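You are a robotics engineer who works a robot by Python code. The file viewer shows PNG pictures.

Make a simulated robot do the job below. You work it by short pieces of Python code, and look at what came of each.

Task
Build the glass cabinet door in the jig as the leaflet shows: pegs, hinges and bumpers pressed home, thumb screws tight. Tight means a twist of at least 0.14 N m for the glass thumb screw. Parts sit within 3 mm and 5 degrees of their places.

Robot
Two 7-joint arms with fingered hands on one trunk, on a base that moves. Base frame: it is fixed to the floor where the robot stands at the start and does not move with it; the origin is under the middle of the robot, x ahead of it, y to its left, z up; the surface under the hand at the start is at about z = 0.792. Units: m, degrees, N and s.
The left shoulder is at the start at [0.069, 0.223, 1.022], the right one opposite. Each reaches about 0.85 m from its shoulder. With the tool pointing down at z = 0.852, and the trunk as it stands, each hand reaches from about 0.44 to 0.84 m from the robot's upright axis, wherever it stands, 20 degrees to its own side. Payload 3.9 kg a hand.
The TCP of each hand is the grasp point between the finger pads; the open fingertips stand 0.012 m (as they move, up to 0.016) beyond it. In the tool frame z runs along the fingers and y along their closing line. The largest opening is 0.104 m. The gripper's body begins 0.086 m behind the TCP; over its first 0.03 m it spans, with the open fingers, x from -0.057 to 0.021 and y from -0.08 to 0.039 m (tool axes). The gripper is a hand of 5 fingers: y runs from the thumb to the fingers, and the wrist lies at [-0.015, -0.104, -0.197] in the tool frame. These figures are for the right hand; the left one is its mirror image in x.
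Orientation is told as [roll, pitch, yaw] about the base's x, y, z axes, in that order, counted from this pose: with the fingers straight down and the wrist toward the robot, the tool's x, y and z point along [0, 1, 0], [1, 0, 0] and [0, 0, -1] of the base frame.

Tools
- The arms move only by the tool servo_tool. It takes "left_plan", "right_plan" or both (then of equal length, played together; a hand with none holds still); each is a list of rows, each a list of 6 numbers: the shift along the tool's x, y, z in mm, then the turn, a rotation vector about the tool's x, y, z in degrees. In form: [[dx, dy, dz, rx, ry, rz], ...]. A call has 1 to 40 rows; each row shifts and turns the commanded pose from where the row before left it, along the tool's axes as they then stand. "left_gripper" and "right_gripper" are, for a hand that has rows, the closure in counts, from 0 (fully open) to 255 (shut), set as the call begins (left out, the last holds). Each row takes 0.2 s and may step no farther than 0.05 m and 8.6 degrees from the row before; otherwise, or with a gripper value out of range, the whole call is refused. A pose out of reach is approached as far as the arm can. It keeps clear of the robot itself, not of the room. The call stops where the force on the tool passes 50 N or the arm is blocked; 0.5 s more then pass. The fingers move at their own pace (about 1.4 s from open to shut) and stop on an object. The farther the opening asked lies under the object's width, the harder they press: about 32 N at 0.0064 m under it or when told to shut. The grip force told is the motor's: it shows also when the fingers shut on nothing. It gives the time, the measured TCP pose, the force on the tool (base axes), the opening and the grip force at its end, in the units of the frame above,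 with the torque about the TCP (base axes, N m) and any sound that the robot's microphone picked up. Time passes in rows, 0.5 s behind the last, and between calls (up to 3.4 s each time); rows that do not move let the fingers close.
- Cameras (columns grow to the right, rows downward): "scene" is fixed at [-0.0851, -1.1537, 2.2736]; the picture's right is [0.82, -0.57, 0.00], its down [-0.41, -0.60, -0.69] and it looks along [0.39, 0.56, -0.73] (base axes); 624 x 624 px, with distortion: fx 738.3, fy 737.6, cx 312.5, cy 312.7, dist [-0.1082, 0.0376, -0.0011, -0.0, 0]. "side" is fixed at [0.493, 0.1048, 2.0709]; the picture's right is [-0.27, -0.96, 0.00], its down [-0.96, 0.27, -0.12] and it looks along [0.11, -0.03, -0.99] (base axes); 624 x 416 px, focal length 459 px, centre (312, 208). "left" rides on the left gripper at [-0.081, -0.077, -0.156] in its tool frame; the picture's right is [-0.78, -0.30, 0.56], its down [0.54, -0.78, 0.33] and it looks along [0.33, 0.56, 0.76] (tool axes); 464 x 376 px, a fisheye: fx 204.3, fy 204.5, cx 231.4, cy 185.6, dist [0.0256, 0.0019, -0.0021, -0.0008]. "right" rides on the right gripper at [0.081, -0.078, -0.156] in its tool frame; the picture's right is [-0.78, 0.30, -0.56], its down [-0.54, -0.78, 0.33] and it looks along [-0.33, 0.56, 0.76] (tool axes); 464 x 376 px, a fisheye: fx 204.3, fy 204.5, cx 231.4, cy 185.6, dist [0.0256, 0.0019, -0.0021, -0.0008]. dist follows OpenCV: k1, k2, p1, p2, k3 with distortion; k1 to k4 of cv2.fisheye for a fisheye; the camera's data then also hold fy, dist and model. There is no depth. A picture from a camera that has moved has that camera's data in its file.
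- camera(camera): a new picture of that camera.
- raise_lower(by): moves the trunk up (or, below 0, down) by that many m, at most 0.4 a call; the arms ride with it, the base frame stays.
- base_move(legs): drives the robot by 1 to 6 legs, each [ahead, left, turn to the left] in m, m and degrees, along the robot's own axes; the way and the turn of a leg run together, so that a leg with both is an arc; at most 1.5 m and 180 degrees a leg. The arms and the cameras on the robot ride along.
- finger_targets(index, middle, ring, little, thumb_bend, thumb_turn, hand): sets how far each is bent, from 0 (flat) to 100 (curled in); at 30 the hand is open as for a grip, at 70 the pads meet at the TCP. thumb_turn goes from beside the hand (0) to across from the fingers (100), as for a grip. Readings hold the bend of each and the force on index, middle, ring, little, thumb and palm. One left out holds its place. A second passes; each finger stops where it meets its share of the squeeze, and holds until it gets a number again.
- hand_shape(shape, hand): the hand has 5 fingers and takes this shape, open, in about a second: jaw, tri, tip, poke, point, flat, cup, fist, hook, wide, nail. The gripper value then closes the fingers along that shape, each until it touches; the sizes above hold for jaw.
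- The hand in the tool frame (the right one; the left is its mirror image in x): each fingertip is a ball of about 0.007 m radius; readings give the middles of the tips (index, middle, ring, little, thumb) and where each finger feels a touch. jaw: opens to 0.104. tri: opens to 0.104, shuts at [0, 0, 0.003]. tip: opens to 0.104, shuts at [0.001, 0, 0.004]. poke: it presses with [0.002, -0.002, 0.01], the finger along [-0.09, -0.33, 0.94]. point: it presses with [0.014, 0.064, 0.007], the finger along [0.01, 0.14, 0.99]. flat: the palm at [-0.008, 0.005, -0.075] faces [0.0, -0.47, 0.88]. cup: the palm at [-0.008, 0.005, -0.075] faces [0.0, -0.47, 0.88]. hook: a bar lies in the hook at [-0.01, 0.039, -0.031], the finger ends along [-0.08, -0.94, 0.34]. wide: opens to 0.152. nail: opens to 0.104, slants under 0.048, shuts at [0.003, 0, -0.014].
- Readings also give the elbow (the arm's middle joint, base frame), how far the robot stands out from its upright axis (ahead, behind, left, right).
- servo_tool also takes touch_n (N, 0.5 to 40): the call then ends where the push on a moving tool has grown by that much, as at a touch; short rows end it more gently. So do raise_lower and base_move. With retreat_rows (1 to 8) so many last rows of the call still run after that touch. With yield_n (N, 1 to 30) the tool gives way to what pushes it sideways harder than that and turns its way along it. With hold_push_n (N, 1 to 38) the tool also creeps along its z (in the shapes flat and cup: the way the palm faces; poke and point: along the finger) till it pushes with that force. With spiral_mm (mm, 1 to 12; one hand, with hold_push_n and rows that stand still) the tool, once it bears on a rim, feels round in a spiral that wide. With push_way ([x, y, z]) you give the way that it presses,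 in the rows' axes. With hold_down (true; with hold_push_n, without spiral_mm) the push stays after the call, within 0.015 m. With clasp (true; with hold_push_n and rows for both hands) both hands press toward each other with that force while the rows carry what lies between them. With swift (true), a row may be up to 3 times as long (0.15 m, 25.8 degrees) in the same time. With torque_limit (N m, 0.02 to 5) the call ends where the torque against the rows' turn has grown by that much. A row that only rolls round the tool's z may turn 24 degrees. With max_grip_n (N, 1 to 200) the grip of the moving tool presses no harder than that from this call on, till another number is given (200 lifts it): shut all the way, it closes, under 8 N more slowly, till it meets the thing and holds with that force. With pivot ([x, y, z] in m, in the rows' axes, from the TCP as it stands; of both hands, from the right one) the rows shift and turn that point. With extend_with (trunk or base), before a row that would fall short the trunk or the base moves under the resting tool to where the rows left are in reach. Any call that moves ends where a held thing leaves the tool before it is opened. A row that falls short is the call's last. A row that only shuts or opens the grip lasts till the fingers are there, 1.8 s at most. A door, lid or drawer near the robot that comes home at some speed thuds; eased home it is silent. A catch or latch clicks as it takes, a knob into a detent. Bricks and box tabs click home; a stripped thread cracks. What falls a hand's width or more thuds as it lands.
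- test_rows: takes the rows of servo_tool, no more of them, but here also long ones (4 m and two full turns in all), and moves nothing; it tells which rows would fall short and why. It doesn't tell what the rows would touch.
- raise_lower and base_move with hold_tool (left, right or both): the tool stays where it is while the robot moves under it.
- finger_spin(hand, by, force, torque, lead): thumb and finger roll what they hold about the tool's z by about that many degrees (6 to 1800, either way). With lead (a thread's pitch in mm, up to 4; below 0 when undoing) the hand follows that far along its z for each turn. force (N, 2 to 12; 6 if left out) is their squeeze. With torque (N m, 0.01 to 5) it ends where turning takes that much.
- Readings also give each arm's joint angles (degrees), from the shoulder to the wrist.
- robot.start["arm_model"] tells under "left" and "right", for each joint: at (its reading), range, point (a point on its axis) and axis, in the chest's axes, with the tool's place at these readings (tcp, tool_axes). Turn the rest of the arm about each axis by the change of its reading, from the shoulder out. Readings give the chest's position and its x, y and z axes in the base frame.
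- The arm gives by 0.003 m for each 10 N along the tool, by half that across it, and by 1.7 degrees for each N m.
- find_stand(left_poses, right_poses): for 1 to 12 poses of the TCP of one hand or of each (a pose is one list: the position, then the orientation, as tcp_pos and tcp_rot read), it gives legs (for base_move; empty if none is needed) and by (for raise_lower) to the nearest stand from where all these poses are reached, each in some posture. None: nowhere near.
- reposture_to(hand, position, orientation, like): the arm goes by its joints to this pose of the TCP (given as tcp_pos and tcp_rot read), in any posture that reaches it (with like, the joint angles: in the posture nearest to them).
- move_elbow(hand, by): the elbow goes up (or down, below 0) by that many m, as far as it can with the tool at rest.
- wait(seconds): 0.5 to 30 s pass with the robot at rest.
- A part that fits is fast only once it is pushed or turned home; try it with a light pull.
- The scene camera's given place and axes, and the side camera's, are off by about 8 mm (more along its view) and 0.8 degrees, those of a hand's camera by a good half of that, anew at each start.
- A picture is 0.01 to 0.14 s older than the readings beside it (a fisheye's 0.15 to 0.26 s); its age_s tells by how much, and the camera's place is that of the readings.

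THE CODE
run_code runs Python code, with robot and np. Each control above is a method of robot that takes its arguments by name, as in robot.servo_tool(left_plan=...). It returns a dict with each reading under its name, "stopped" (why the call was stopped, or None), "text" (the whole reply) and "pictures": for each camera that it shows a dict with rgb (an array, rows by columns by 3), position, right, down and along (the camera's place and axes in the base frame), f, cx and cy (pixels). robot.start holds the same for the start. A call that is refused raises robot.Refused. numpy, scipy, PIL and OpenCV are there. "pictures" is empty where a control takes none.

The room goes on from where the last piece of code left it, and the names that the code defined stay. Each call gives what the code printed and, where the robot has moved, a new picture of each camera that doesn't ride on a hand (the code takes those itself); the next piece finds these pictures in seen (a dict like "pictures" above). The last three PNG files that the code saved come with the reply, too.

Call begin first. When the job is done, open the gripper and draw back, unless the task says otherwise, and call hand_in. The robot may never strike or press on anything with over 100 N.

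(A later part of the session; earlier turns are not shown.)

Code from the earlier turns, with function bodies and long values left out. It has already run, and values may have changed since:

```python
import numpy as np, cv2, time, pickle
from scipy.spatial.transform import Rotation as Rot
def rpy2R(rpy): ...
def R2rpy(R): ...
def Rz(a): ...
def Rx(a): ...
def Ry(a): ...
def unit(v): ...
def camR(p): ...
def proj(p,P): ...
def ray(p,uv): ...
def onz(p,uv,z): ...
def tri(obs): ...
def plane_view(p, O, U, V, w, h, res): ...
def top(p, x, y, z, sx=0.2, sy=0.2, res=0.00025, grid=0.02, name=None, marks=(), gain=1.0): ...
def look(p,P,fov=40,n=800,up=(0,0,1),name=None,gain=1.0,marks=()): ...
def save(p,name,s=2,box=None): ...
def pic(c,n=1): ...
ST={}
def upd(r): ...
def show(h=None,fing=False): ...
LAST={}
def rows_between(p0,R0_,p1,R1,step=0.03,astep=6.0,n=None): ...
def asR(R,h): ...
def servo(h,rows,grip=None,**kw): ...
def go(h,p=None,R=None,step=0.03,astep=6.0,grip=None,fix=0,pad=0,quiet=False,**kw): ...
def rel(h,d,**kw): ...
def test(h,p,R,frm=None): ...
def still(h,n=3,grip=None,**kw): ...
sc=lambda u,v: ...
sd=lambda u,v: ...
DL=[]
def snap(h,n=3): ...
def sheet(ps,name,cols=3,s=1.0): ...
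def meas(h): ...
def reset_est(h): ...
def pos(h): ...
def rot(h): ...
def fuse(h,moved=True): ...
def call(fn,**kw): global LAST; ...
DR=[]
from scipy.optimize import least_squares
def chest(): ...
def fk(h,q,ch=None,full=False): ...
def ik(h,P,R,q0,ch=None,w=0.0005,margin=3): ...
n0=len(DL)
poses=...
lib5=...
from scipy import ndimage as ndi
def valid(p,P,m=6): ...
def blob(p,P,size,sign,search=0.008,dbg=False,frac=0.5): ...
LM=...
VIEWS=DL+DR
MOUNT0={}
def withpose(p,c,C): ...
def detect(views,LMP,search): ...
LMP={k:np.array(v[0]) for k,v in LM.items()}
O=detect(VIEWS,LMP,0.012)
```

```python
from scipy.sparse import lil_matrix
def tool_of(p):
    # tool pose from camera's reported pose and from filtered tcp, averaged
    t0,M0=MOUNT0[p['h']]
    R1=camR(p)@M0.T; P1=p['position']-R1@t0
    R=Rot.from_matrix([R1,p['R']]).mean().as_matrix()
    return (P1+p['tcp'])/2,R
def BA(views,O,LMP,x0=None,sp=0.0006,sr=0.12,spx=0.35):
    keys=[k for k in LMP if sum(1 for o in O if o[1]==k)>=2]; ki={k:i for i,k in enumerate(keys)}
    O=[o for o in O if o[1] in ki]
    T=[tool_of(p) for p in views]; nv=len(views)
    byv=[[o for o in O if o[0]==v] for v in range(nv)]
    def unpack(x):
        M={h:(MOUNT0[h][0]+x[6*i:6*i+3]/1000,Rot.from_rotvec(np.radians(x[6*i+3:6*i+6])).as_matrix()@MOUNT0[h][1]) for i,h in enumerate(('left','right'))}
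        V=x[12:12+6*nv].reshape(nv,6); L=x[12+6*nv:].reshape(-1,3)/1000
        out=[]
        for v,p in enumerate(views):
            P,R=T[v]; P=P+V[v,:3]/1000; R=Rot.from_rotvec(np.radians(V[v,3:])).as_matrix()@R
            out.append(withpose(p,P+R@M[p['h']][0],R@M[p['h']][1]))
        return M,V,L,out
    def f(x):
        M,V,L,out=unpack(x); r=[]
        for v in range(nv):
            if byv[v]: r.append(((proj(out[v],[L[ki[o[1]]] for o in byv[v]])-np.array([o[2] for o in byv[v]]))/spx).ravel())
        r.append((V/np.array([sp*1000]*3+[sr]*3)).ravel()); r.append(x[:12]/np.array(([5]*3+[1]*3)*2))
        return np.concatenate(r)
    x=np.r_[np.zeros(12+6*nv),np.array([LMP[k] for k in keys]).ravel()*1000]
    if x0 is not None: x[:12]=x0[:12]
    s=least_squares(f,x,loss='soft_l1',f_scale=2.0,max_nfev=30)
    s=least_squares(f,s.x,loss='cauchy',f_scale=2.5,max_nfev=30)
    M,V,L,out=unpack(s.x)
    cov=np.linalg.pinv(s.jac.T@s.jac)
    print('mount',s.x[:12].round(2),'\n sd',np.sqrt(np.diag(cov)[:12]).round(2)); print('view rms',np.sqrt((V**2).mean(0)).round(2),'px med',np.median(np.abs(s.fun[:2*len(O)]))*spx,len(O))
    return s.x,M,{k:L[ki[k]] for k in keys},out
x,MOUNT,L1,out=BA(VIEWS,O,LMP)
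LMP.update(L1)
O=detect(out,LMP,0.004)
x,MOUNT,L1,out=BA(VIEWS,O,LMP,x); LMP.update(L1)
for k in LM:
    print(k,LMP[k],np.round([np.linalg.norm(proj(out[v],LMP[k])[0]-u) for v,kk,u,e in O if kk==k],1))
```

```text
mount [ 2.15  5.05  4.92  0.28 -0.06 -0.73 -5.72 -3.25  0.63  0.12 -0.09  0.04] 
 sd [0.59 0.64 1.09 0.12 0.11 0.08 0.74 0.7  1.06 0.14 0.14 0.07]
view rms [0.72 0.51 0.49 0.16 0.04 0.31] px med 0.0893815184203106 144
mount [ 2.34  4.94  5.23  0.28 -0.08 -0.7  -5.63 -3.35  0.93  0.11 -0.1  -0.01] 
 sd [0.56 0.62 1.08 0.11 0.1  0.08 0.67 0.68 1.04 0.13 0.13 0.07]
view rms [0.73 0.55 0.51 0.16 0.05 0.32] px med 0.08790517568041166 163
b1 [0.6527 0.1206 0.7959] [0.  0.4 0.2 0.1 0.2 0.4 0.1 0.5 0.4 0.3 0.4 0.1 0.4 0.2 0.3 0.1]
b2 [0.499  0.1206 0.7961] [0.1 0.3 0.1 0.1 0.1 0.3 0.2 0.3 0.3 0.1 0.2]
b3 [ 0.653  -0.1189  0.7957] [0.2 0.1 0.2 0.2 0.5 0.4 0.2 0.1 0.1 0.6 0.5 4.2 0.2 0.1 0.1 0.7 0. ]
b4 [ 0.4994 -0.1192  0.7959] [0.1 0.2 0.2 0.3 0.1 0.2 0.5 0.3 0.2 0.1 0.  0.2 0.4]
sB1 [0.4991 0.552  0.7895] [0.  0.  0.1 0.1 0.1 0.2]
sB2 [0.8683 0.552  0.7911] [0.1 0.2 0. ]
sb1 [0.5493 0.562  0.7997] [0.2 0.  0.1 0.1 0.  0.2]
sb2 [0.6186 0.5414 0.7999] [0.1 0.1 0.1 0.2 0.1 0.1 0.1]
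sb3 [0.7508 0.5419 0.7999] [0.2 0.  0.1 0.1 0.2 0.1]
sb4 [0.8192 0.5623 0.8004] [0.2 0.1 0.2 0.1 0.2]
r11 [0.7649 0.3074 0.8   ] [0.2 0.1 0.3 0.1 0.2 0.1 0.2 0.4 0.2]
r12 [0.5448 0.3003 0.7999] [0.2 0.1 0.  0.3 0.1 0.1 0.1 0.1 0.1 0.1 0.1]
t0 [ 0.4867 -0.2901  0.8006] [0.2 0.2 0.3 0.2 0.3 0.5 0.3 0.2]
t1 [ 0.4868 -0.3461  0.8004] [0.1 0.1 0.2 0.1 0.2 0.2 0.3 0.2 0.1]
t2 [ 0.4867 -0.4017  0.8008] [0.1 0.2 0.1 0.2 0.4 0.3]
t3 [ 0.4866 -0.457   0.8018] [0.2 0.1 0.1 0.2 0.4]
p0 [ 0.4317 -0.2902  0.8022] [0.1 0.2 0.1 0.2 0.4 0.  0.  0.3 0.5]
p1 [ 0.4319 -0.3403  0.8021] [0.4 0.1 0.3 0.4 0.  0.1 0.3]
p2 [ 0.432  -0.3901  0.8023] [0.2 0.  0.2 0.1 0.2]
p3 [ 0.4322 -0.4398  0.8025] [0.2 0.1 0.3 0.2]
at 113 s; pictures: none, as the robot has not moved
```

```python
x,MOUNT,L1,out=BA(VIEWS,O,LMP,x,sp=0.0007,sr=0.2); LMP.update(L1)
V=x[12:12+6*len(VIEWS)].reshape(-1,6)
for v,p in enumerate(VIEWS):
    print(v,p['h'],p['tcp'].round(2),R2rpy(p['R']).round(),V[v].round(2),sum(1 for o in O if o[0]==v))
for k in LM: print(k,LMP[k])
```

```text
mount [ 2.35  4.91  5.4   0.28 -0.05 -0.68 -5.66 -3.5   1.19  0.09 -0.07  0.01] 
 sd [0.62 0.69 1.23 0.13 0.12 0.1  0.75 0.75 1.18 0.15 0.15 0.09]
view rms [0.64 0.54 0.51 0.18 0.11 0.34] px med 0.0678347304626783 163
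0 left [0.72 0.55 0.9 ] [-0.  0. -0.] [-0.21  0.33 -1.77  0.11  0.02  0.07] 6
1 left [0.62 0.52 0.89] [ 0. -0.  0.] [ 0.34  0.3   0.4   0.03 -0.1   0.02] 6
2 left [0.6 0.5 0.9] [  0.   0. -45.] [ 0.93  0.32  0.32  0.   -0.15  0.45] 7
3 left [0.6  0.52 0.9 ] [ -0.  -0. -80.] [-0.06 -0.66 -0.37 -0.08  0.07 -0.04] 6
4 left [0.66 0.45 0.9 ] [  0. -15. -30.] [-0.35 -0.31 -0.15  0.03  0.1  -0.27] 4
5 left [0.66 0.45 0.91] [ 0.  0. 30.] [-0.3   0.01  0.5  -0.01 -0.07 -0.21] 7
6 left [0.62 0.45 0.92] [-0. -0. 70.] [ 0.71 -0.25  0.09 -0.02 -0.11 -0.89] 6
7 left [0.6  0.4  0.92] [15. 10. 20.] [ 0.27 -0.34  0.07 -0.07 -0.09  0.05] 4
8 left [0.62 0.36 0.92] [-20.  -0.   0.] [-1.76  0.48 -0.12  0.88  0.44  0.41] 7
9 left [0.58 0.22 0.92] [ 0.  0. -0.] [-0.25 -0.45 -0.04 -0.07  0.05  0.05] 3
10 left [0.58 0.15 0.92] [  0.   0. -50.] [-0.2   0.47 -0.28  0.07  0.05  0.46] 6
11 left [0.6  0.1  0.92] [ -0.  -0. -80.] [-0.51 -0.55 -0.19  0.01  0.09 -0.11] 4
12 left [0.62 0.05 0.93] [  0. -10. -20.] [ 0.61  0.14  1.13 -0.03 -0.03  0.04] 4
13 left [0.61 0.11 0.92] [-1. -3. 21.] [ 0.68 -0.5  -0.73  0.02 -0.09 -1.06] 4
14 left [0.7  0.12 0.92] [  0. -10.   0.] [-0.45  1.19  0.18  0.16  0.09 -0.05] 1
15 right [ 0.62 -0.1   0.9 ] [-0. -0. -0.] [-1.95 -1.26  0.66  0.03  0.12  0.07] 6
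16 right [ 0.72 -0.1   0.91] [  0. -10.  40.] [-0.23 -0.1  -0.18 -0.    0.02 -0.22] 2
17 right [ 0.7  -0.12  0.91] [-0. -9. 42.] [-0.11  0.41 -0.1   0.04  0.01 -0.06] 2
18 right [ 0.69 -0.14  0.91] [-0. -8. 42.] [-0.04  0.34  0.26  0.2   0.02 -0.09] 2
19 right [ 0.52 -0.42  0.89] [ 0.  0. -0.] [-0.8  -0.96  0.53 -0.07  0.11  0.  ] 9
20 right [ 0.52 -0.36  0.9 ] [  0.  -0. -45.] [-0.22  0.33  0.07  0.04  0.03  0.01] 5
21 right [ 0.62 -0.4   0.92] [ -0. -15. -20.] [ 0.61 -0.2   0.   -0.03 -0.09  0.05] 3
22 right [ 0.75 -0.4   0.93] [ -0. -20. -30.] [-0.  0.  0. -0.  0. -0.] 0
23 right [ 0.82 -0.25  0.93] [ -0. -25.   0.] [ 0. -0. -0.  0. -0. -0.] 0
24 right [ 0.56 -0.36  0.92] [ 0. -0. 40.] [-0.13 -0.03 -0.35 -0.14  0.04 -0.13] 10
25 right [ 0.56 -0.33  0.92] [ 0.  0. 80.] [-0.25 -0.52 -0.19  0.01 -0.05 -0.85] 10
26 right [ 0.58 -0.22  0.91] [ 0.  0. 70.] [ 0.38  0.89 -0.66 -0.11 -0.17 -0.13] 7
27 right [ 0.58 -0.2   0.91] [-0. -0. 30.] [ 0.75 -0.15  1.08  0.06 -0.09  0.29] 7
28 right [ 0.55 -0.25  0.9 ] [-15.  10.  -0.] [-0.67  0.05 -0.19  0.14  0.04 -0.07] 10
29 right [ 0.58 -0.15  0.91] [  0.   0. -40.] [ 0.71 -0.56  0.07 -0.13 -0.05  0.33] 4
30 right [ 0.54 -0.28  0.92] [ -0.   0. -70.] [ 0.65  0.83  0.14  0.17 -0.15  0.35] 3
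31 right [ 0.6  -0.1   0.93] [ 20. -15.   0.] [ 0.25 -0.08 -0.4  -0.14 -0.03 -0.02] 3
32 right [ 0.62 -0.05  0.95] [  0. -10.  45.] [ 0.17  0.87 -0.11  0.14 -0.05  0.04] 5
b1 [0.6527 0.1207 0.7958]
b2 [0.499  0.1207 0.7959]
b3 [ 0.653  -0.1188  0.7954]
b4 [ 0.4994 -0.1191  0.7956]
sB1 [0.4992 0.5521 0.7896]
sB2 [0.8686 0.5522 0.7909]
sb1 [0.5493 0.5621 0.7998]
sb2 [0.6186 0.5415 0.8   ]
sb3 [0.7508 0.5419 0.8   ]
sb4 [0.8192 0.5623 0.8005]
r11 [0.7648 0.3075 0.8   ]
r12 [0.5448 0.3005 0.7999]
t0 [ 0.4867 -0.2901  0.8001]
t1 [ 0.4868 -0.3461  0.7999]
t2 [ 0.4867 -0.4018  0.8001]
t3 [ 0.4866 -0.4572  0.801 ]
p0 [ 0.4317 -0.2901  0.8018]
p1 [ 0.4318 -0.3403  0.8016]
p2 [ 0.4319 -0.3901  0.8017]
p3 [ 0.432  -0.44    0.8017]
at 113 s; pictures: none, as the robot has not moved
```

```python
CV=out
def snap(h,n=2,wait=0.5):
    if wait: call('wait',seconds=wait)
    p=pic(h,n); p['tcp']=pos(h); p['R']=rot(h); p['h']=h; p['q']=ST[h+'_joint angles']; p['raw']=(p['position'].copy(),camR(p))
    P,R=tool_of(p)
    P=(P+p['tcp'])/2; R=Rot.from_matrix([R,p['R']]).mean().as_matrix()
    q=withpose(p,P+R@MOUNT[h][0],R@MOUNT[h][1]); q['tcp']=P; q['R']=R
    return q
S1=pic('side',6); C1=pic('scene',6)
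def fitfixed(p,init):
    q=p
    for it,search in enumerate([0.012,0.005,0.004]):
        ob=[]
        for k,(P,s,sg) in LM.items():
            b=blob(q,LMP[k]+(init if it==0 else 0),s,sg,search)
            if b is not None: ob.append((k,b[0]))
        def mk(x): return withpose(p,p['position']+x[:3]/1000,Rot.from_rotvec(np.radians(x[3:])).as_matrix()@camR(p))
        f=lambda x: np.r_[((proj(mk(x),[LMP[k] for k,u in ob])-np.array([u for k,u in ob]))/0.2).ravel(),x/np.array([10]*3+[1]*3)]
        s=least_squares(f,np.zeros(6),loss='soft_l1'); s=least_squares(f,s.x,loss='cauchy',f_scale=2); q=mk(s.x)
    print(s.x.round(2),[(k,round(float(np.linalg.norm(proj(q,LMP[k])[0]-u)),1)) for k,u in ob])
    return q
for k in ['b1','b2','b3','t0','r11','sB1']: print(k,LMP[k],onz(S1,proj(S1,LMP[k]),LMP[k][2]))
SF=fitfixed(S1,np.array([0,0.012,0]))
top(C1,0.6,0.0,0.797,0.5,1.2,0.001,0.1,'a',marks=list(LMP.values()))
top(SF,0.68,0.0,0.80,0.7,1.3,0.001,0.1,'b',marks=list(LMP.values()))
```

```text
b1 [0.6527 0.1207 0.7958] [[0.6527 0.1207 0.7958]]
b2 [0.499  0.1207 0.7959] [[0.499  0.1206 0.7959]]
b3 [ 0.653  -0.1188  0.7954] [[ 0.6529 -0.1188  0.7954]]
t0 [ 0.4867 -0.2901  0.8001] [[ 0.4867 -0.2901  0.8001]]
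r11 [0.7648 0.3075 0.8   ] [[0.7647 0.3075 0.8   ]]
sB1 [0.4992 0.5521 0.7896] [[0.4991 0.5521 0.7896]]
[-0.46 -0.95 -2.76 -0.49  0.    0.09] [('b1', 0.1), ('b2', 0.1), ('b3', 0.2), ('b4', 0.1), ('sB2', 0.2), ('sb2', 0.2), ('sb3', 0.0), ('sb4', 0.1), ('r11', 0.2), ('r12', 0.1), ('t0', 0.1), ('t1', 0.0), ('t2', 0.1), ('t3', 0.1), ('p0', 0.1), ('p1', 0.2), ('p2', 0.0)]
at 113 s; pictures: a.png, b.png
```

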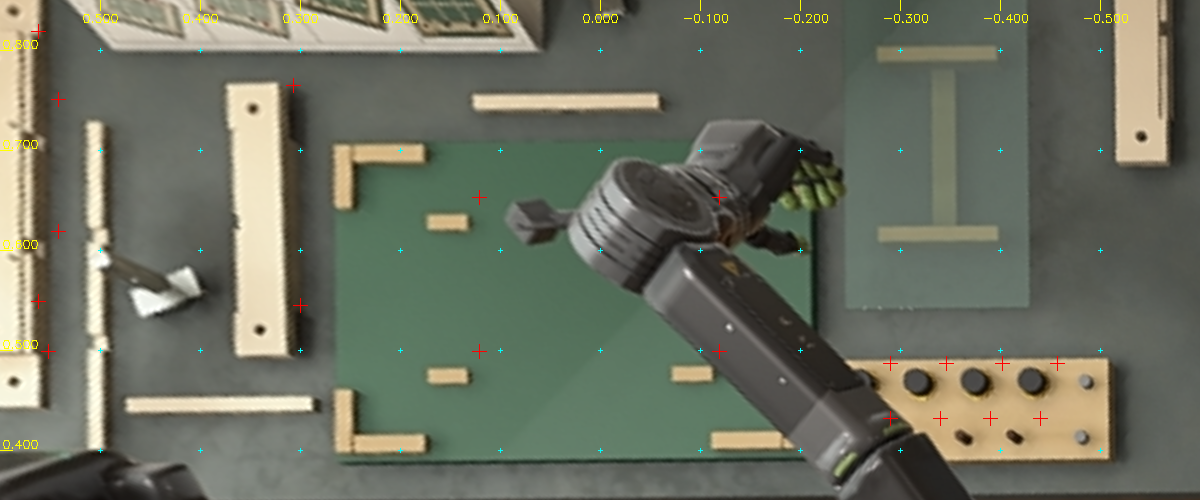

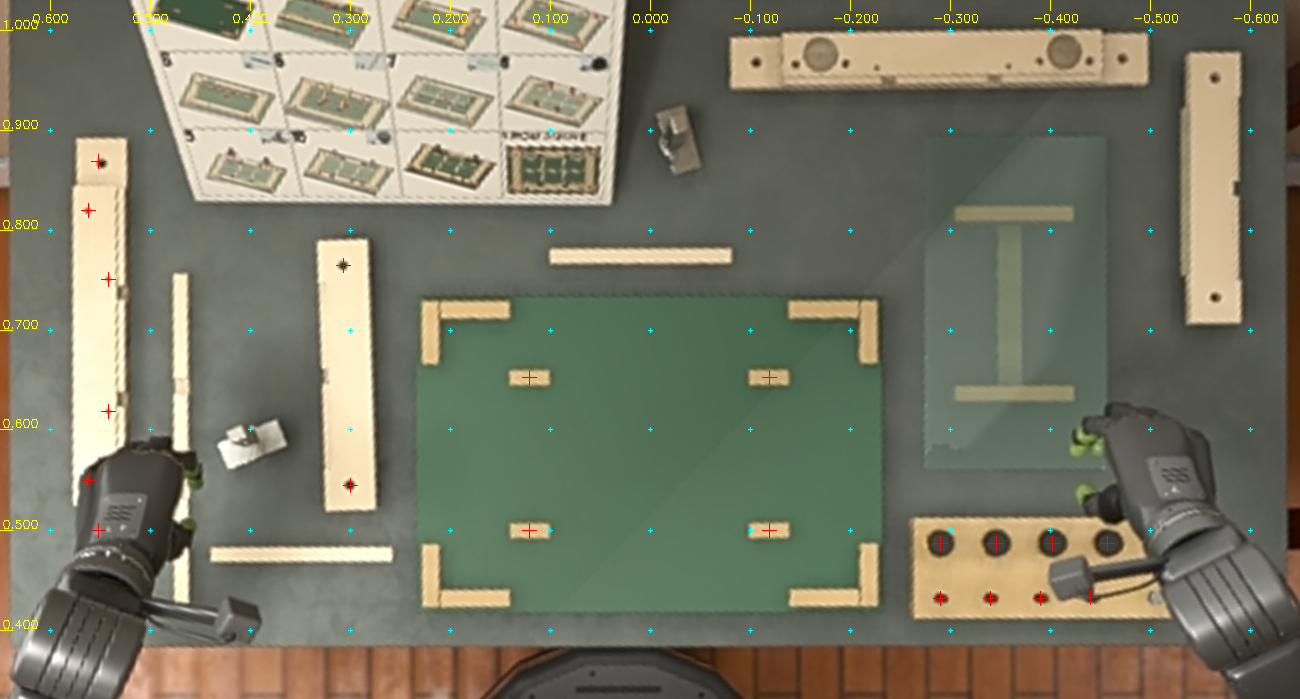

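```python
CF=fitfixed(C1,np.array([-0.022,0.031,0]))
def fixed(c,n=4):
    p=pic(c,n); F=SF if c=='side' else CF
    return withpose(p,F['position'],camR(F))
pickle.dump(dict(MOUNT=MOUNT,MOUNT0=MOUNT0,SF=SF,CF=CF,LMP=LMP),open('cal.pk','wb'))
top(CV[9],0.576,0.14,0.800,0.34,0.24,0.0003,0.01*2,'a')
top(CV[1],0.62,0.43,0.800,0.36,0.36,0.0003,0.02,'b')
ims=[look(CV[i],[0.585,0.398,0.805],24,450)['rgb'] for i in (0,1,2,3,4,5,6,7,8)]
sheet(ims,'c')
```

```text
[ -3.87   4.91 -13.52  -0.58  -0.79  -0.68] [('b1', 0.2), ('b2', 0.2), ('b4', 0.2), ('sB1', 0.2), ('sB2', 0.0), ('sb1', 0.1), ('sb4', 0.1), ('r11', 0.2), ('r12', 0.0), ('t1', 0.2), ('t2', 0.1), ('t3', 0.6), ('p2', 0.2), ('p3', 0.2)]
at 113 s; pictures: a.png, b.png, c.png
```

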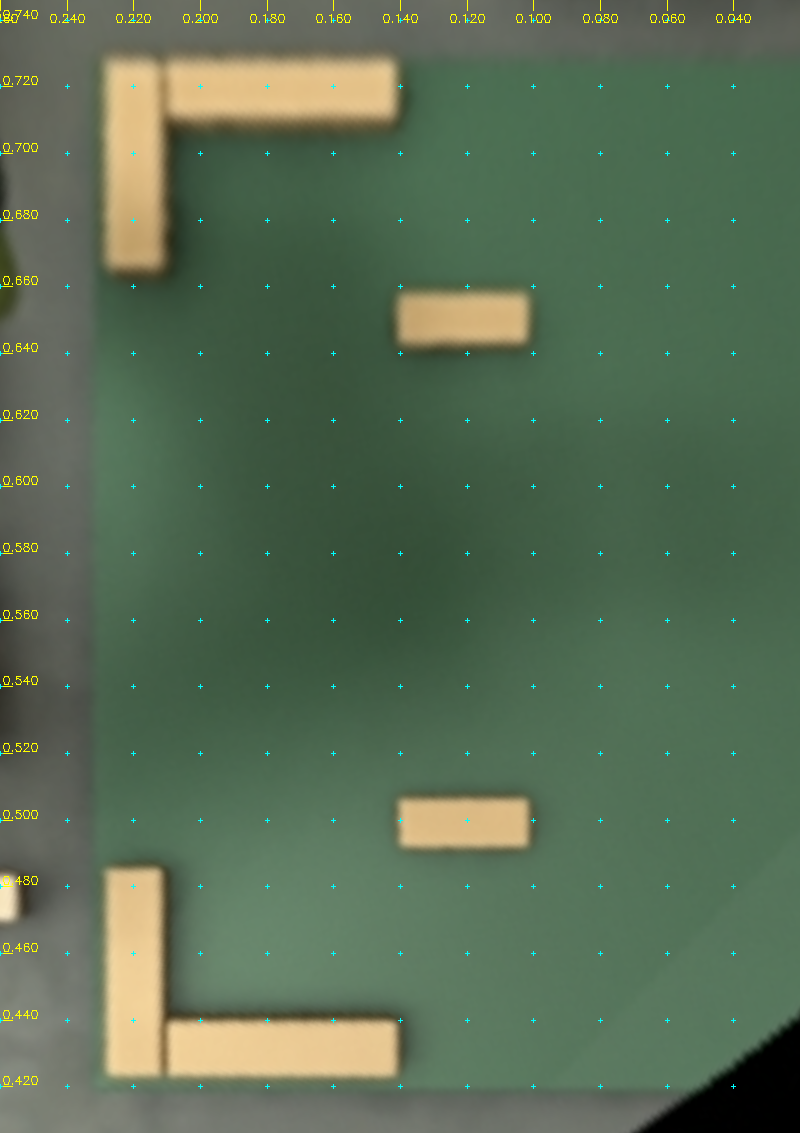

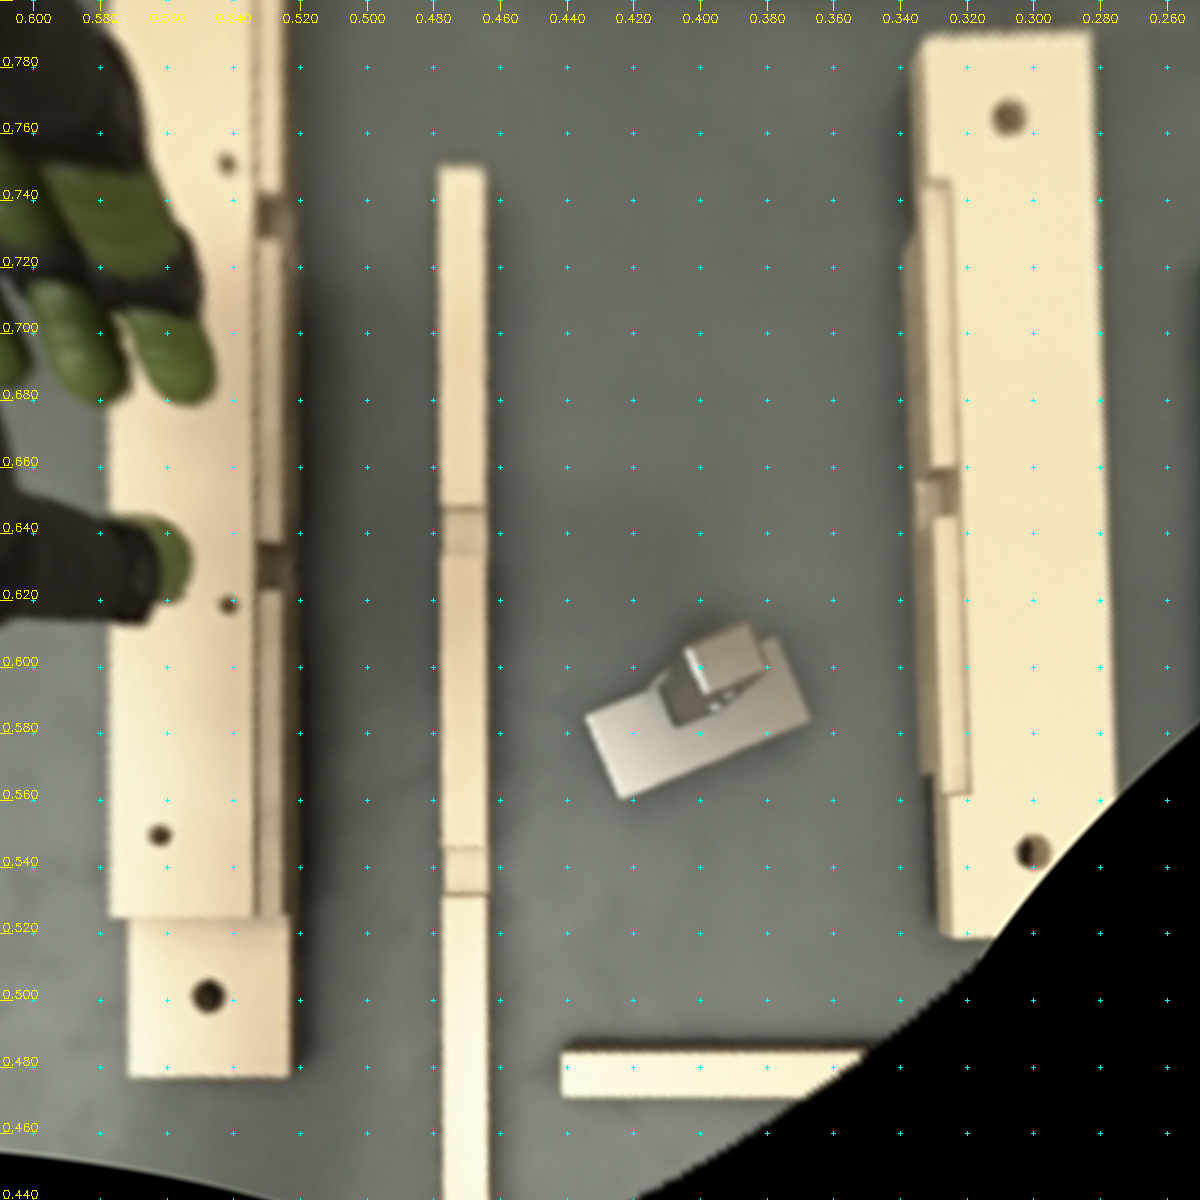

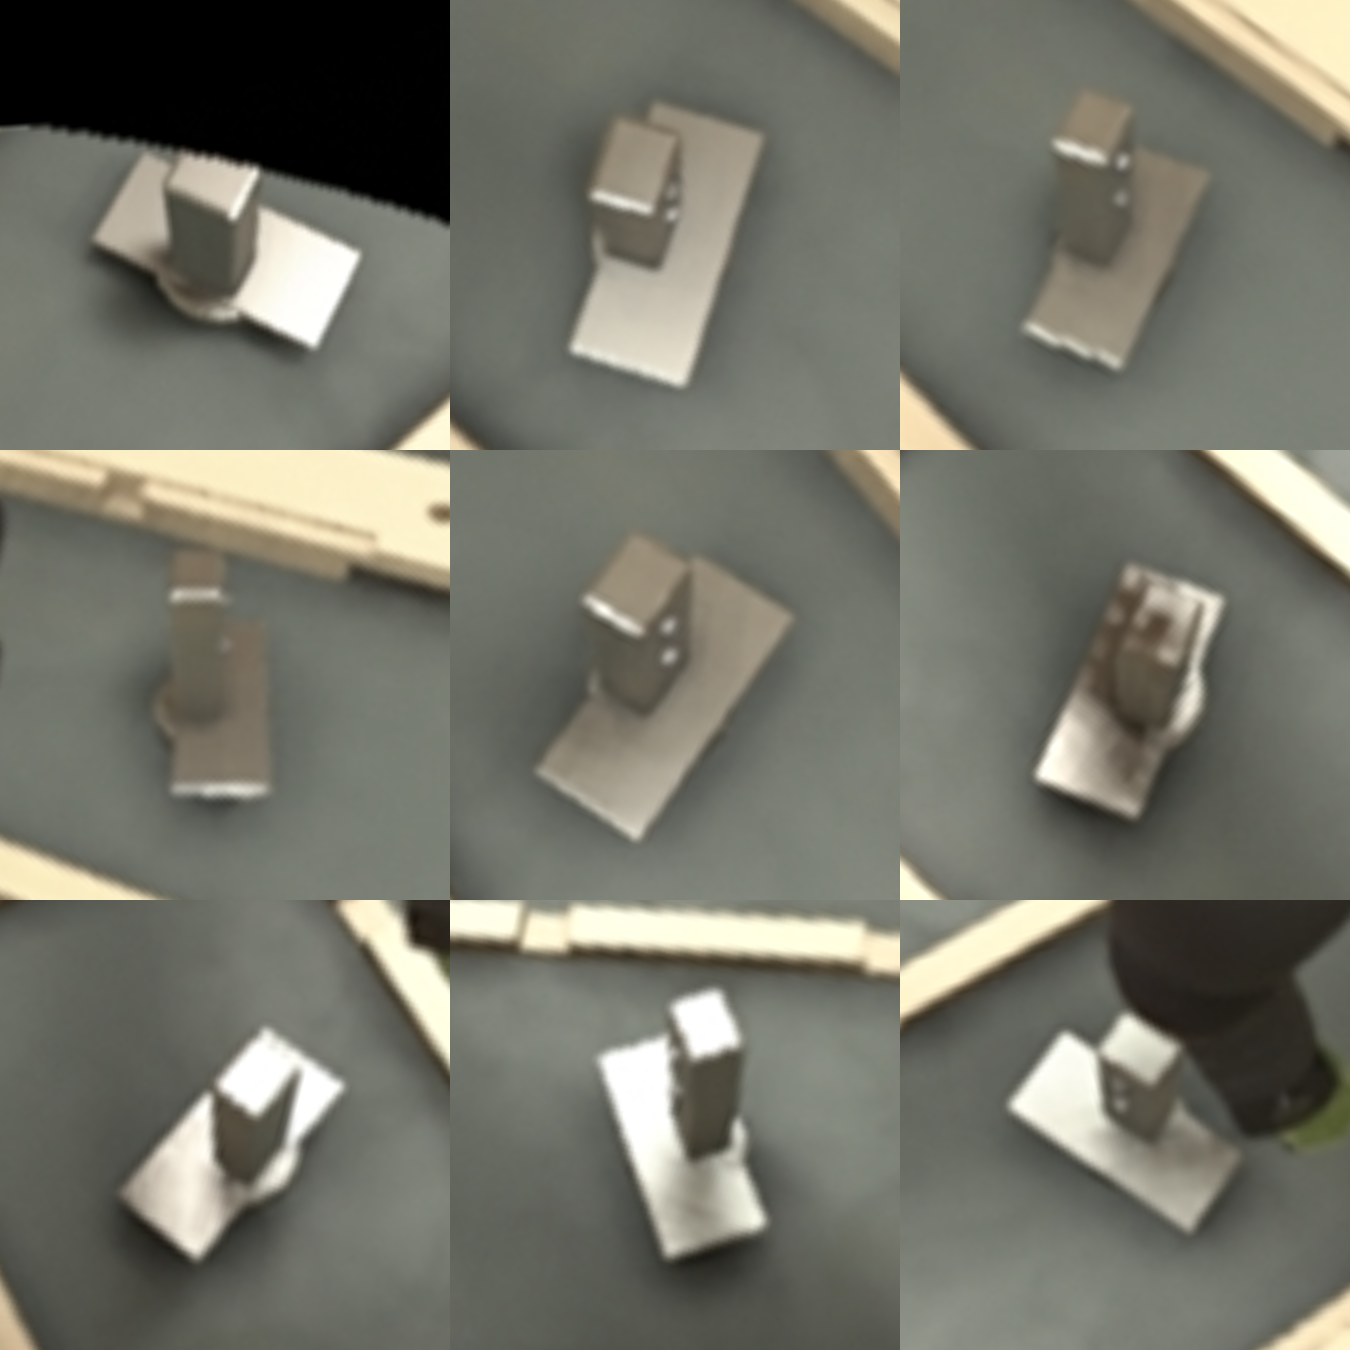

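```python
for h,y in(('right',-0.05),('left',0.05)):
    go(h,[0.576,y,0.86],[0,0,0],grip=255,quiet=True)
    go(h,[0.576,y,0.815],[0,0,0],quiet=True); show(h,True)
    servo(h,[[0,0,1,0,0,0]]*20,touch_n=2); show(h,True); print(LAST['text'].split('\n')[-3:])
    call('wait',seconds=0.5); show(h,True)
    go(h,[0.576,y,0.90],[0,0,0],quiet=True)
    go(h,[0.55,y*7,1.0],[0,0,0],quiet=True)
for g in (200,160,130,100,60):
    still('right',3,grip=g); print(g,ST['right_width'],ST['right_fingertips'])
```

```text
right p=[0.576, -0.0491, 0.8149] r=[0.2, -0.1, -0.1] F=[0.1, 0.6, 0.1] T=[0.0, 0.02, -0.02] w=0.0 g=32.1
   ff=[0.0, 0.0, 0.0, 0.0, 0.0, 0.1] bend=[70.0, 71.0, 71.0, 71.0, 71.0, 100.0] tips=[[0.007, 0.004, 0.0042], [-0.0116, 0.0016, 0.0024], [-0.0266, 0.004, 0.0001], [-0.0424, 0.0052, -0.0123], [-0.0021, 0.0045, 0.0005]]
right p=[0.5774, -0.0507, 0.8027] r=[0.2, -0.1, -0.1] F=[-0.2, -0.3, 1.1] T=[-0.01, 0.03, 0.0] w=0.0 g=31.7
   ff=[0.1, 0.1, 0.1, 0.1, 0.0, 0.0] bend=[70.0, 71.0, 71.0, 71.0, 71.0, 100.0] tips=[[0.0067, 0.0032, 0.0043], [-0.0091, 0.0032, 0.0032], [-0.0266, 0.004, 0.0001], [-0.0424, 0.0052, -0.0123], [-0.0001, 0.0035, 0.0]]
    stopped in row 14 (right hand) : the force on the tool changed by as much as was asked; the commanded pose now lies on the row's line, as far along as the tool got
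   STOPPED: stopped in row 14 (right hand): the force on the tool changed by as much as was asked; the commanded pose now lies on the row's line, as far along as the tool got
['chest position: [0.1099, 0.0003, 1.0284]', 'chest axes: [[0.9781, -0.0003, -0.2082], [-0.0001, 1.0, -0.0015], [0.2082, 0.0015, 0.9781]]', "stopped in row 14 (right hand): the force on the tool changed by as much as was asked; the commanded pose now lies on the row's line, as far along as the tool got"]
right p=[0.5775, -0.0507, 0.8027] r=[0.1, -0.1, -0.1] F=[-0.7, 0.8, 0.8] T=[0.0, -0.02, 0.02] w=0.0 g=31.4
   ff=[0.0, 0.0, 0.0, 0.0, 0.1, 0.1] bend=[70.0, 71.0, 71.0, 71.0, 71.0, 100.0] tips=[[0.0067, 0.0032, 0.0043], [-0.0091, 0.0032, 0.0032], [-0.0266, 0.004, 0.0001], [-0.0424, 0.0052, -0.0123], [-0.0001, 0.0035, 0.0]]
    left_mean force : [0.31, 0.02, 0.01]
    right_mean force : [0.1, -0.61, 0.84]
left p=[0.5736, 0.0702, 0.8669] r=[0.1, 0.2, -0.1] F=[0.8, 0.0, 1.2] T=[0.03, -0.01, -0.02] w=0.0 g=32.5
   ff=[0.0, 0.0, 0.1, 0.0, 0.0, 0.1] bend=[71.0, 71.0, 71.0, 71.0, 75.0, 100.0] tips=[[-0.0066, 0.0015, 0.0028], [0.0096, 0.003, 0.0037], [0.0285, 0.0041, 0.0002], [0.0433, 0.0055, -0.0118], [-0.0002, 0.0081, -0.0022]]
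    left hand out of reach, approached as far as the arm can : row 1 (row 1: joint 1, 2 at its end (1 is at the shoulder); short by 0.024 m and 0.0 degrees)
left p=[0.5729, 0.0708, 0.8468] r=[0.1, 0.1, -0.2] F=[-0.1, 0.4, -0.2] T=[0.0, -0.02, -0.01] w=0.0 g=32.0
   ff=[0.0, 0.0, 0.0, 0.1, 0.1, 0.0] bend=[73.0, 71.0, 71.0, 71.0, 78.0, 100.0] tips=[[-0.006, -0.0032, 0.0014], [0.0105, 0.0028, 0.0034], [0.0267, 0.0043, 0.0005], [0.0433, 0.0055, -0.0118], [0.0007, 0.0134, -0.0062]]
['stands out: [0.539, 0.431, 0.45, 0.608]', 'chest position: [0.1086, -0.0031, 1.03]', 'chest axes: [[0.9787, 0.0003, -0.2051], [-0.0001, 1.0, 0.0012], [0.2051, -0.0012, 0.9787]]']
left p=[0.5729, 0.0708, 0.8468] r=[0.1, 0.1, -0.2] F=[0.0, 0.4, 0.6] T=[-0.05, -0.01, 0.0] w=0.0 g=31.3
   ff=[0.0, 0.1, 0.1, 0.1, 0.0, 0.1] bend=[73.0, 71.0, 71.0, 71.0, 78.0, 100.0] tips=[[-0.0065, -0.0029, 0.002], [0.0105, 0.0028, 0.0034], [0.0267, 0.0043, 0.0005], [0.0433, 0.0055, -0.0118], [0.0007, 0.0134, -0.0062]]
    left_mean force : [0.21, 0.02, 0.24]
    right_mean force : [-0.08, -0.15, -0.15]
200 0.0204 [[0.0068, 0.0181, 0.0052], [-0.0107, 0.0178, 0.0039], [-0.028, 0.0184, -0.0003], [-0.0417, 0.0214, -0.0117], [-0.0001, -0.0191, 0.0029]]
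160 0.0387 [[0.0058, 0.0256, 0.0036], [-0.0103, 0.0257, 0.0039], [-0.0283, 0.0263, 0.0002], [-0.0415, 0.0289, -0.0115], [0.0003, -0.027, 0.0028]]
130 0.0509 [[0.0063, 0.0317, 0.0045], [-0.0112, 0.0327, 0.0043], [-0.0279, 0.0329, -0.0001], [-0.0414, 0.0348, -0.0126], [-0.0004, -0.0334, 0.0024]]
100 0.0628 [[0.0061, 0.0393, 0.0046], [-0.0114, 0.0389, 0.0044], [-0.0281, 0.0394, -0.0005], [-0.0429, 0.0435, -0.0122], [-0.0004, -0.0392, 0.0031]]
60 0.0781 [[0.0071, 0.0462, 0.0039], [-0.0107, 0.0469, 0.0034], [-0.0279, 0.0471, 0.0008], [-0.0433, 0.0481, -0.0149], [0.0, -0.0469, 0.0031]]
at 147 s; pictures: scene, side
```

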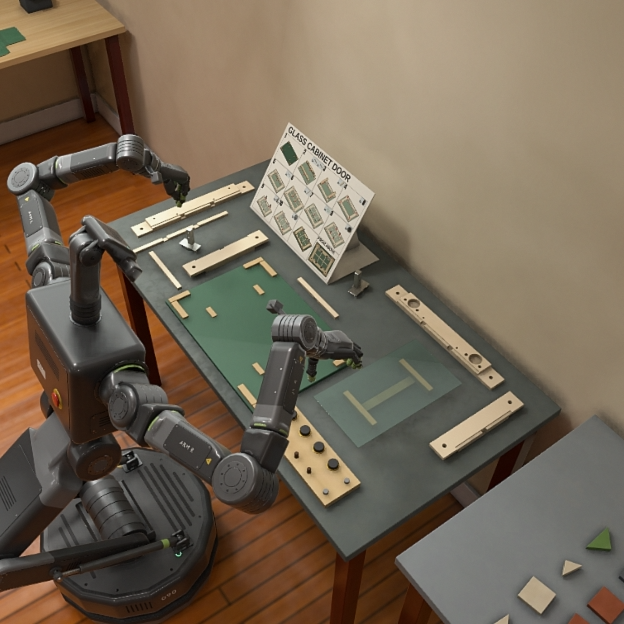

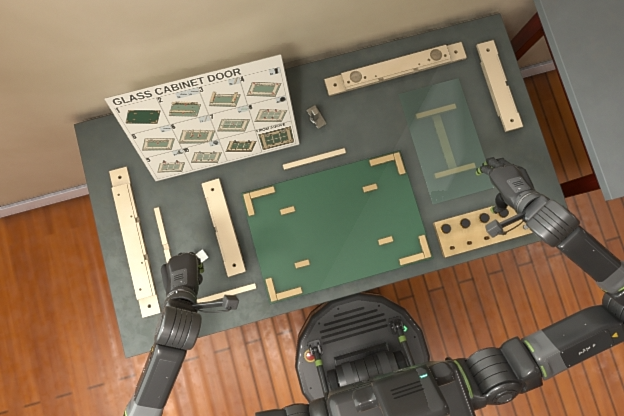

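```python
class Halt(Exception): pass
def short(r): return [k for k in r if 'out of reach' in k]
def go(h,p=None,R=None,step=0.03,astep=6.0,grip=None,fix=0,pad=0,quiet=True,ok=False,**kw):
    p=pos(h) if p is None else np.array(p,float); R=asR(R,h)
    rows=rows_between(pos(h),rot(h),p,R,step,astep)+[[0]*6]*pad
    while rows:
        r=servo(h,rows[:40],grip,**kw); rows=rows[40:]
        if r['stopped'] or short(r): break
    if short(r): reset_est(h)
    if not quiet or r['stopped'] or short(r): show(h)
    if (r['stopped'] or short(r)) and not ok: raise Halt('halted')
    return r
go('left',[0.60,0.32,1.10],[0,-10,0],grip=150)
r=call('reposture_to',hand='left',position=[0.60,0.32,1.10],orientation=[0,-10,0],like=[128,62,-74,105,80,-90,42]); show('left'); print(ST['left_joint angles'],ST['left_elbow'])
print(robot.find_stand(right_poses=[[0.97,-0.29,0.80,0,0,0],[0.97,-0.29,0.90,0,0,0]])['text'])
print(robot.find_stand(right_poses=[[0.466,0.0,0.81,0,0,0],[0.466,0,0.90,0,0,0]])['text'])
```

```text
Traceback (most recent call last):
  File "code21", line 15, in <module>
    r=call('reposture_to',hand='left',position=[0.60,0.32,1.10],orientation=[0,-10,0],like=[128,62,-74,105,80,-90,42]); show('left'); print(ST['left_joint angles'],ST['left_elbow'])
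Refused: it found no way there; nothing moved
at 148 s; pictures: scene, side
```

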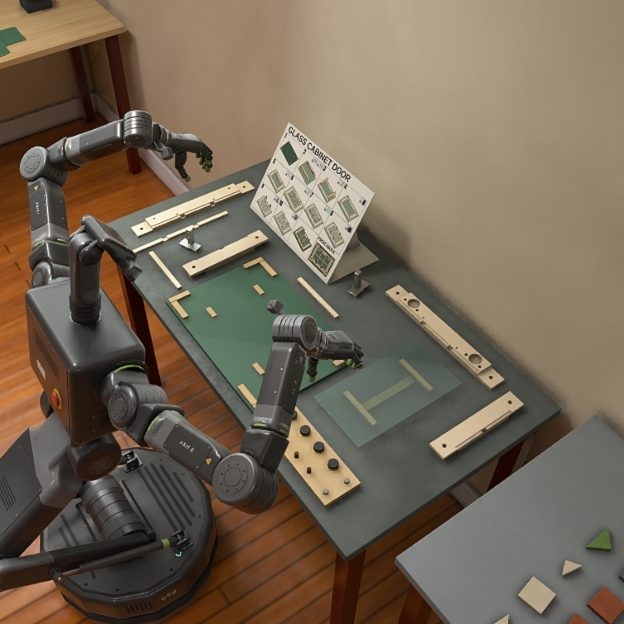

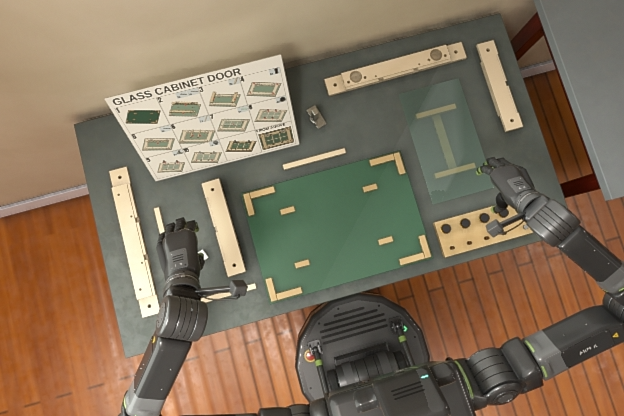

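```python
print(ST['left_joint angles'])
qa=np.array([0,90,52,105,90,-85,20.]); qb=np.array([110,85,-56,105,90,-85,20.])
for t in np.linspace(0,1,5):
    P,R,pts=fk('left',qa+(qb-qa)*t,full=True); print(P,R2rpy(R),pts[3])
```

```text
[-29.0, 115.7, 77.4, 104.2, 88.2, -79.7, 39.9]
[0.5219 0.4672 1.0464] [-4.443  -7.7047  3.2838] [0.1632 0.5492 1.0348]
[0.5231 0.4655 1.0445] [-5.6867 -8.1361  3.1243] [0.165  0.5493 1.0281]
[0.5286 0.4568 1.0453] [-6.3467 -8.6187  1.8613] [0.1727 0.5488 1.0247]
[0.5355 0.4444 1.0511] [-5.7935 -9.162  -0.0408] [0.1829 0.5478 1.0282]
[0.5405 0.4336 1.0622] [-3.848  -9.7038 -1.7727] [0.1908 0.5465 1.0394]
at 148 s; pictures: none, as the robot has not moved
```

```python
go('left',[0.53,0.46,1.07],[-4,-8,2])
for q in (qa,qb):
    P,R=fk('left',q)
    r=call('reposture_to',hand='left',position=P.tolist(),orientation=R2rpy(R).tolist(),like=q.tolist()); show('left'); print(ST['left_joint angles'],ST['left_elbow'])
go('left',[0.50,0.35,1.02],[0,0,0]);print(ST['left_joint angles'],ST['left_elbow'])
print(robot.find_stand(right_poses=[[0.97,-0.29,0.80,0,0,0],[0.97,-0.29,0.90,0,0,0]])['text'])
print(robot.find_stand(right_poses=[[0.466,0.0,0.81,0,0,0],[0.466,0,0.90,0,0,0]])['text'])
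```

```text
left p=[0.5217, 0.4672, 1.0463] r=[-4.5, -7.6, 3.4] F=[0.7, 0.6, -0.1] T=[0.03, -0.01, -0.02] w=0.0416 g=0.1
[-22.0, 90.2, 74.5, 105.1, 90.0, -85.5, 20.3] [0.1651, 0.5504, 1.0369]
left p=[0.5388, 0.4353, 1.0603] r=[-4.0, -9.7, -1.8] F=[-1.2, 0.6, -1.9] T=[-0.05, -0.07, 0.0] w=0.0412 g=0.1
[-48.4, 94.9, 104.3, 104.4, 91.9, -85.5, 20.0] [0.192, 0.5477, 1.0378]
[-48.4, 99.7, 100.2, 120.8, 90.0, -93.5, 40.3] [0.2106, 0.542, 1.0622]
legs: [[0.225, 0.0, 0.0]]
by: 0.0
legs: []
by: 0.0
at 157 s; pictures: scene, side
```

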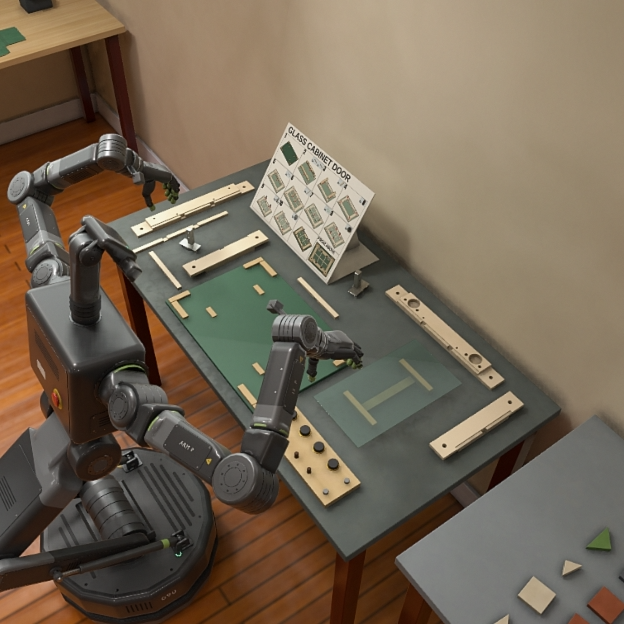

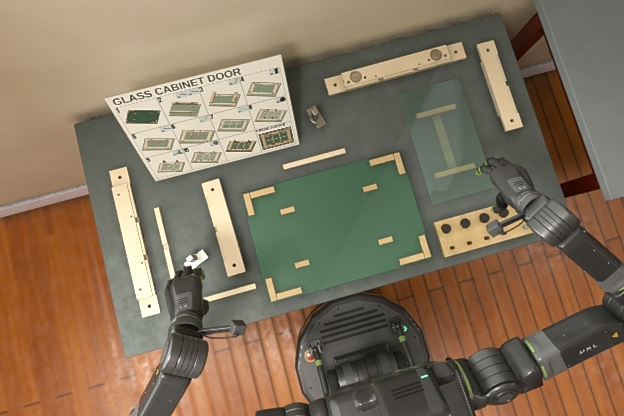

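```python
go('left',[0.50,0.46,1.06],[0,-10,0])
print(ST['left_joint angles'])
for q in ([10,72,35,108,72,-92,10],[60,66,-15,108,70,-92,15],[100,60,-52,108,72,-92,30]):
    q=np.array(q,float); P,R,pts=fk('left',q,full=True); print('target',P,R2rpy(R),pts[3])
```

```text
[-42.9, 88.6, 99.9, 109.5, 90.0, -87.8, 18.1]
target [0.5053 0.5156 0.9047] [1.2189 2.153  4.3971] [0.161  0.5378 0.9311]
target [0.588  0.3955 0.9334] [ 1.6651 -1.1883 -8.5589] [0.2632 0.5199 0.944 ]
target [0.6161 0.298  1.0164] [  4.7396  -5.5224 -10.0356] [0.3254 0.4985 1.0282]
at 158 s; pictures: scene, side
```

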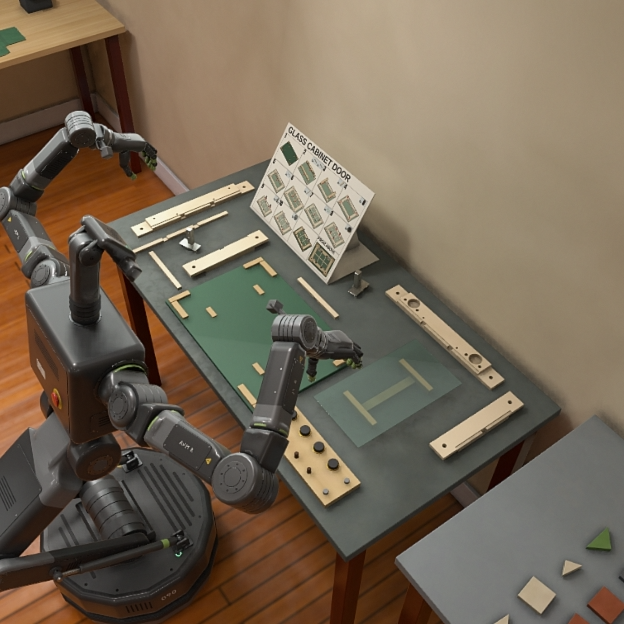

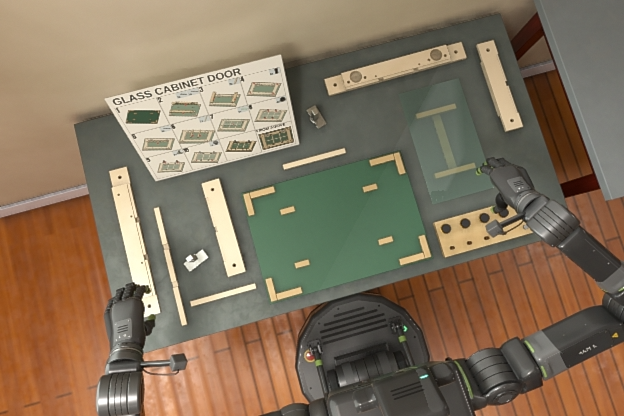

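```python
call('move_elbow',hand='left',by=-0.08); show('left'); print(ST['left_joint angles'],ST['left_elbow'])
for q in ([60,66,-5,108,70,-95,15],[100,60,-48,108,72,-92,30]):
    q=np.array(q,float); P,R,pts=fk('left',q,full=True); print('target',P,R2rpy(R),pts[3])
    try:
        r=call('reposture_to',hand='left',position=P.tolist(),orientation=R2rpy(R).tolist(),like=q.tolist()); show('left'); print(ST['left_joint angles'],ST['left_elbow'])
    except robot.Refused as e: print(e)
```

```text
left p=[0.5017, 0.4599, 1.0602] r=[-0.3, -10.0, -0.3] F=[-0.1, 0.1, -0.1] T=[-0.02, 0.02, 0.05] w=0.0412 g=0.0
[-58.2, 89.9, 119.1, 108.3, 90.6, -90.5, 18.1] [0.1635, 0.5495, 1.0194]
target [0.5852 0.4176 0.9616] [ 0.2047 -6.4877 -5.1562] [0.2655 0.5218 0.9278]
left p=[0.5853, 0.4182, 0.9613] r=[0.0, -6.5, -5.0] F=[0.4, -0.7, 0.1] T=[-0.02, -0.04, -0.01] w=0.0412 g=0.1
[74.6, 79.7, -29.7, 108.2, 80.1, -80.8, 19.1] [0.2246, 0.5426, 0.9873]
target [0.6236 0.2988 1.0122] [ 3.1014 -7.819  -9.7512] [0.3325 0.499  1.0069]
left p=[0.6233, 0.2972, 1.012] r=[2.9, -7.8, -9.5] F=[-0.2, -0.4, -0.4] T=[-0.01, -0.01, 0.0] w=0.0412 g=0.1
[101.0, 60.5, -50.0, 108.2, 72.4, -91.1, 30.8] [0.3256, 0.5, 1.0121]
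at 168 s; pictures: scene, side
```

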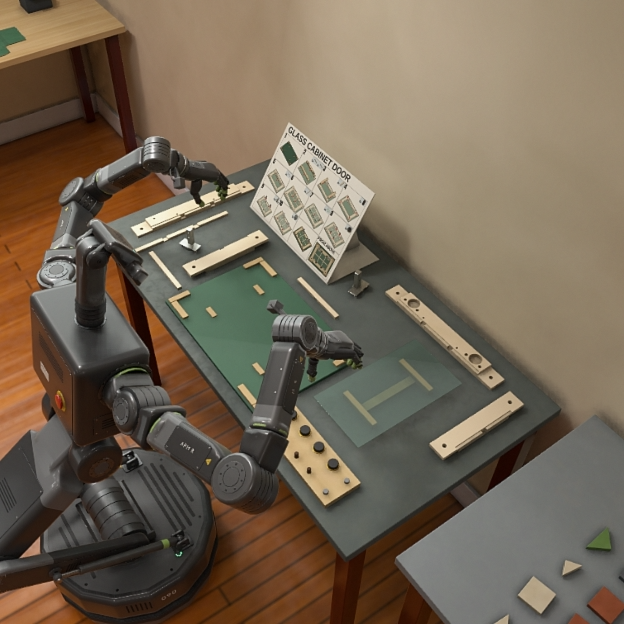

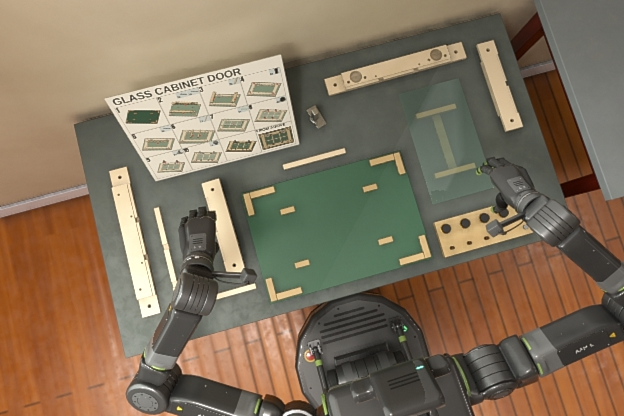

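```python
def base(): return np.array(ST['robot x, y, heading'],float)
def drive(x,y,th=0,**kw):
    b=base(); d=Rz(-b[2])[:2,:2]@(np.array([x,y])-b[:2])
    dt=th-b[2]
    if abs(dt)<1: dt=0
    r=call('base_move',legs=[[float(d[0]),float(d[1]),float(dt)]],**kw)
    print('base',base(),ST['chest position'],r['stopped'])
    if r['stopped']: raise Halt(r['stopped'])
go('left',[0.50,0.36,1.05],[0,0,0])
go('right',[0.60,-0.28,1.0],[0,0,0],grip=60)
drive(0.18,-0.02,touch_n=15)
```

```text
base [ 0.1788 -0.021   0.1   ] [0.2139, -0.0203, 1.0259] None
at 173 s; pictures: scene, side
```

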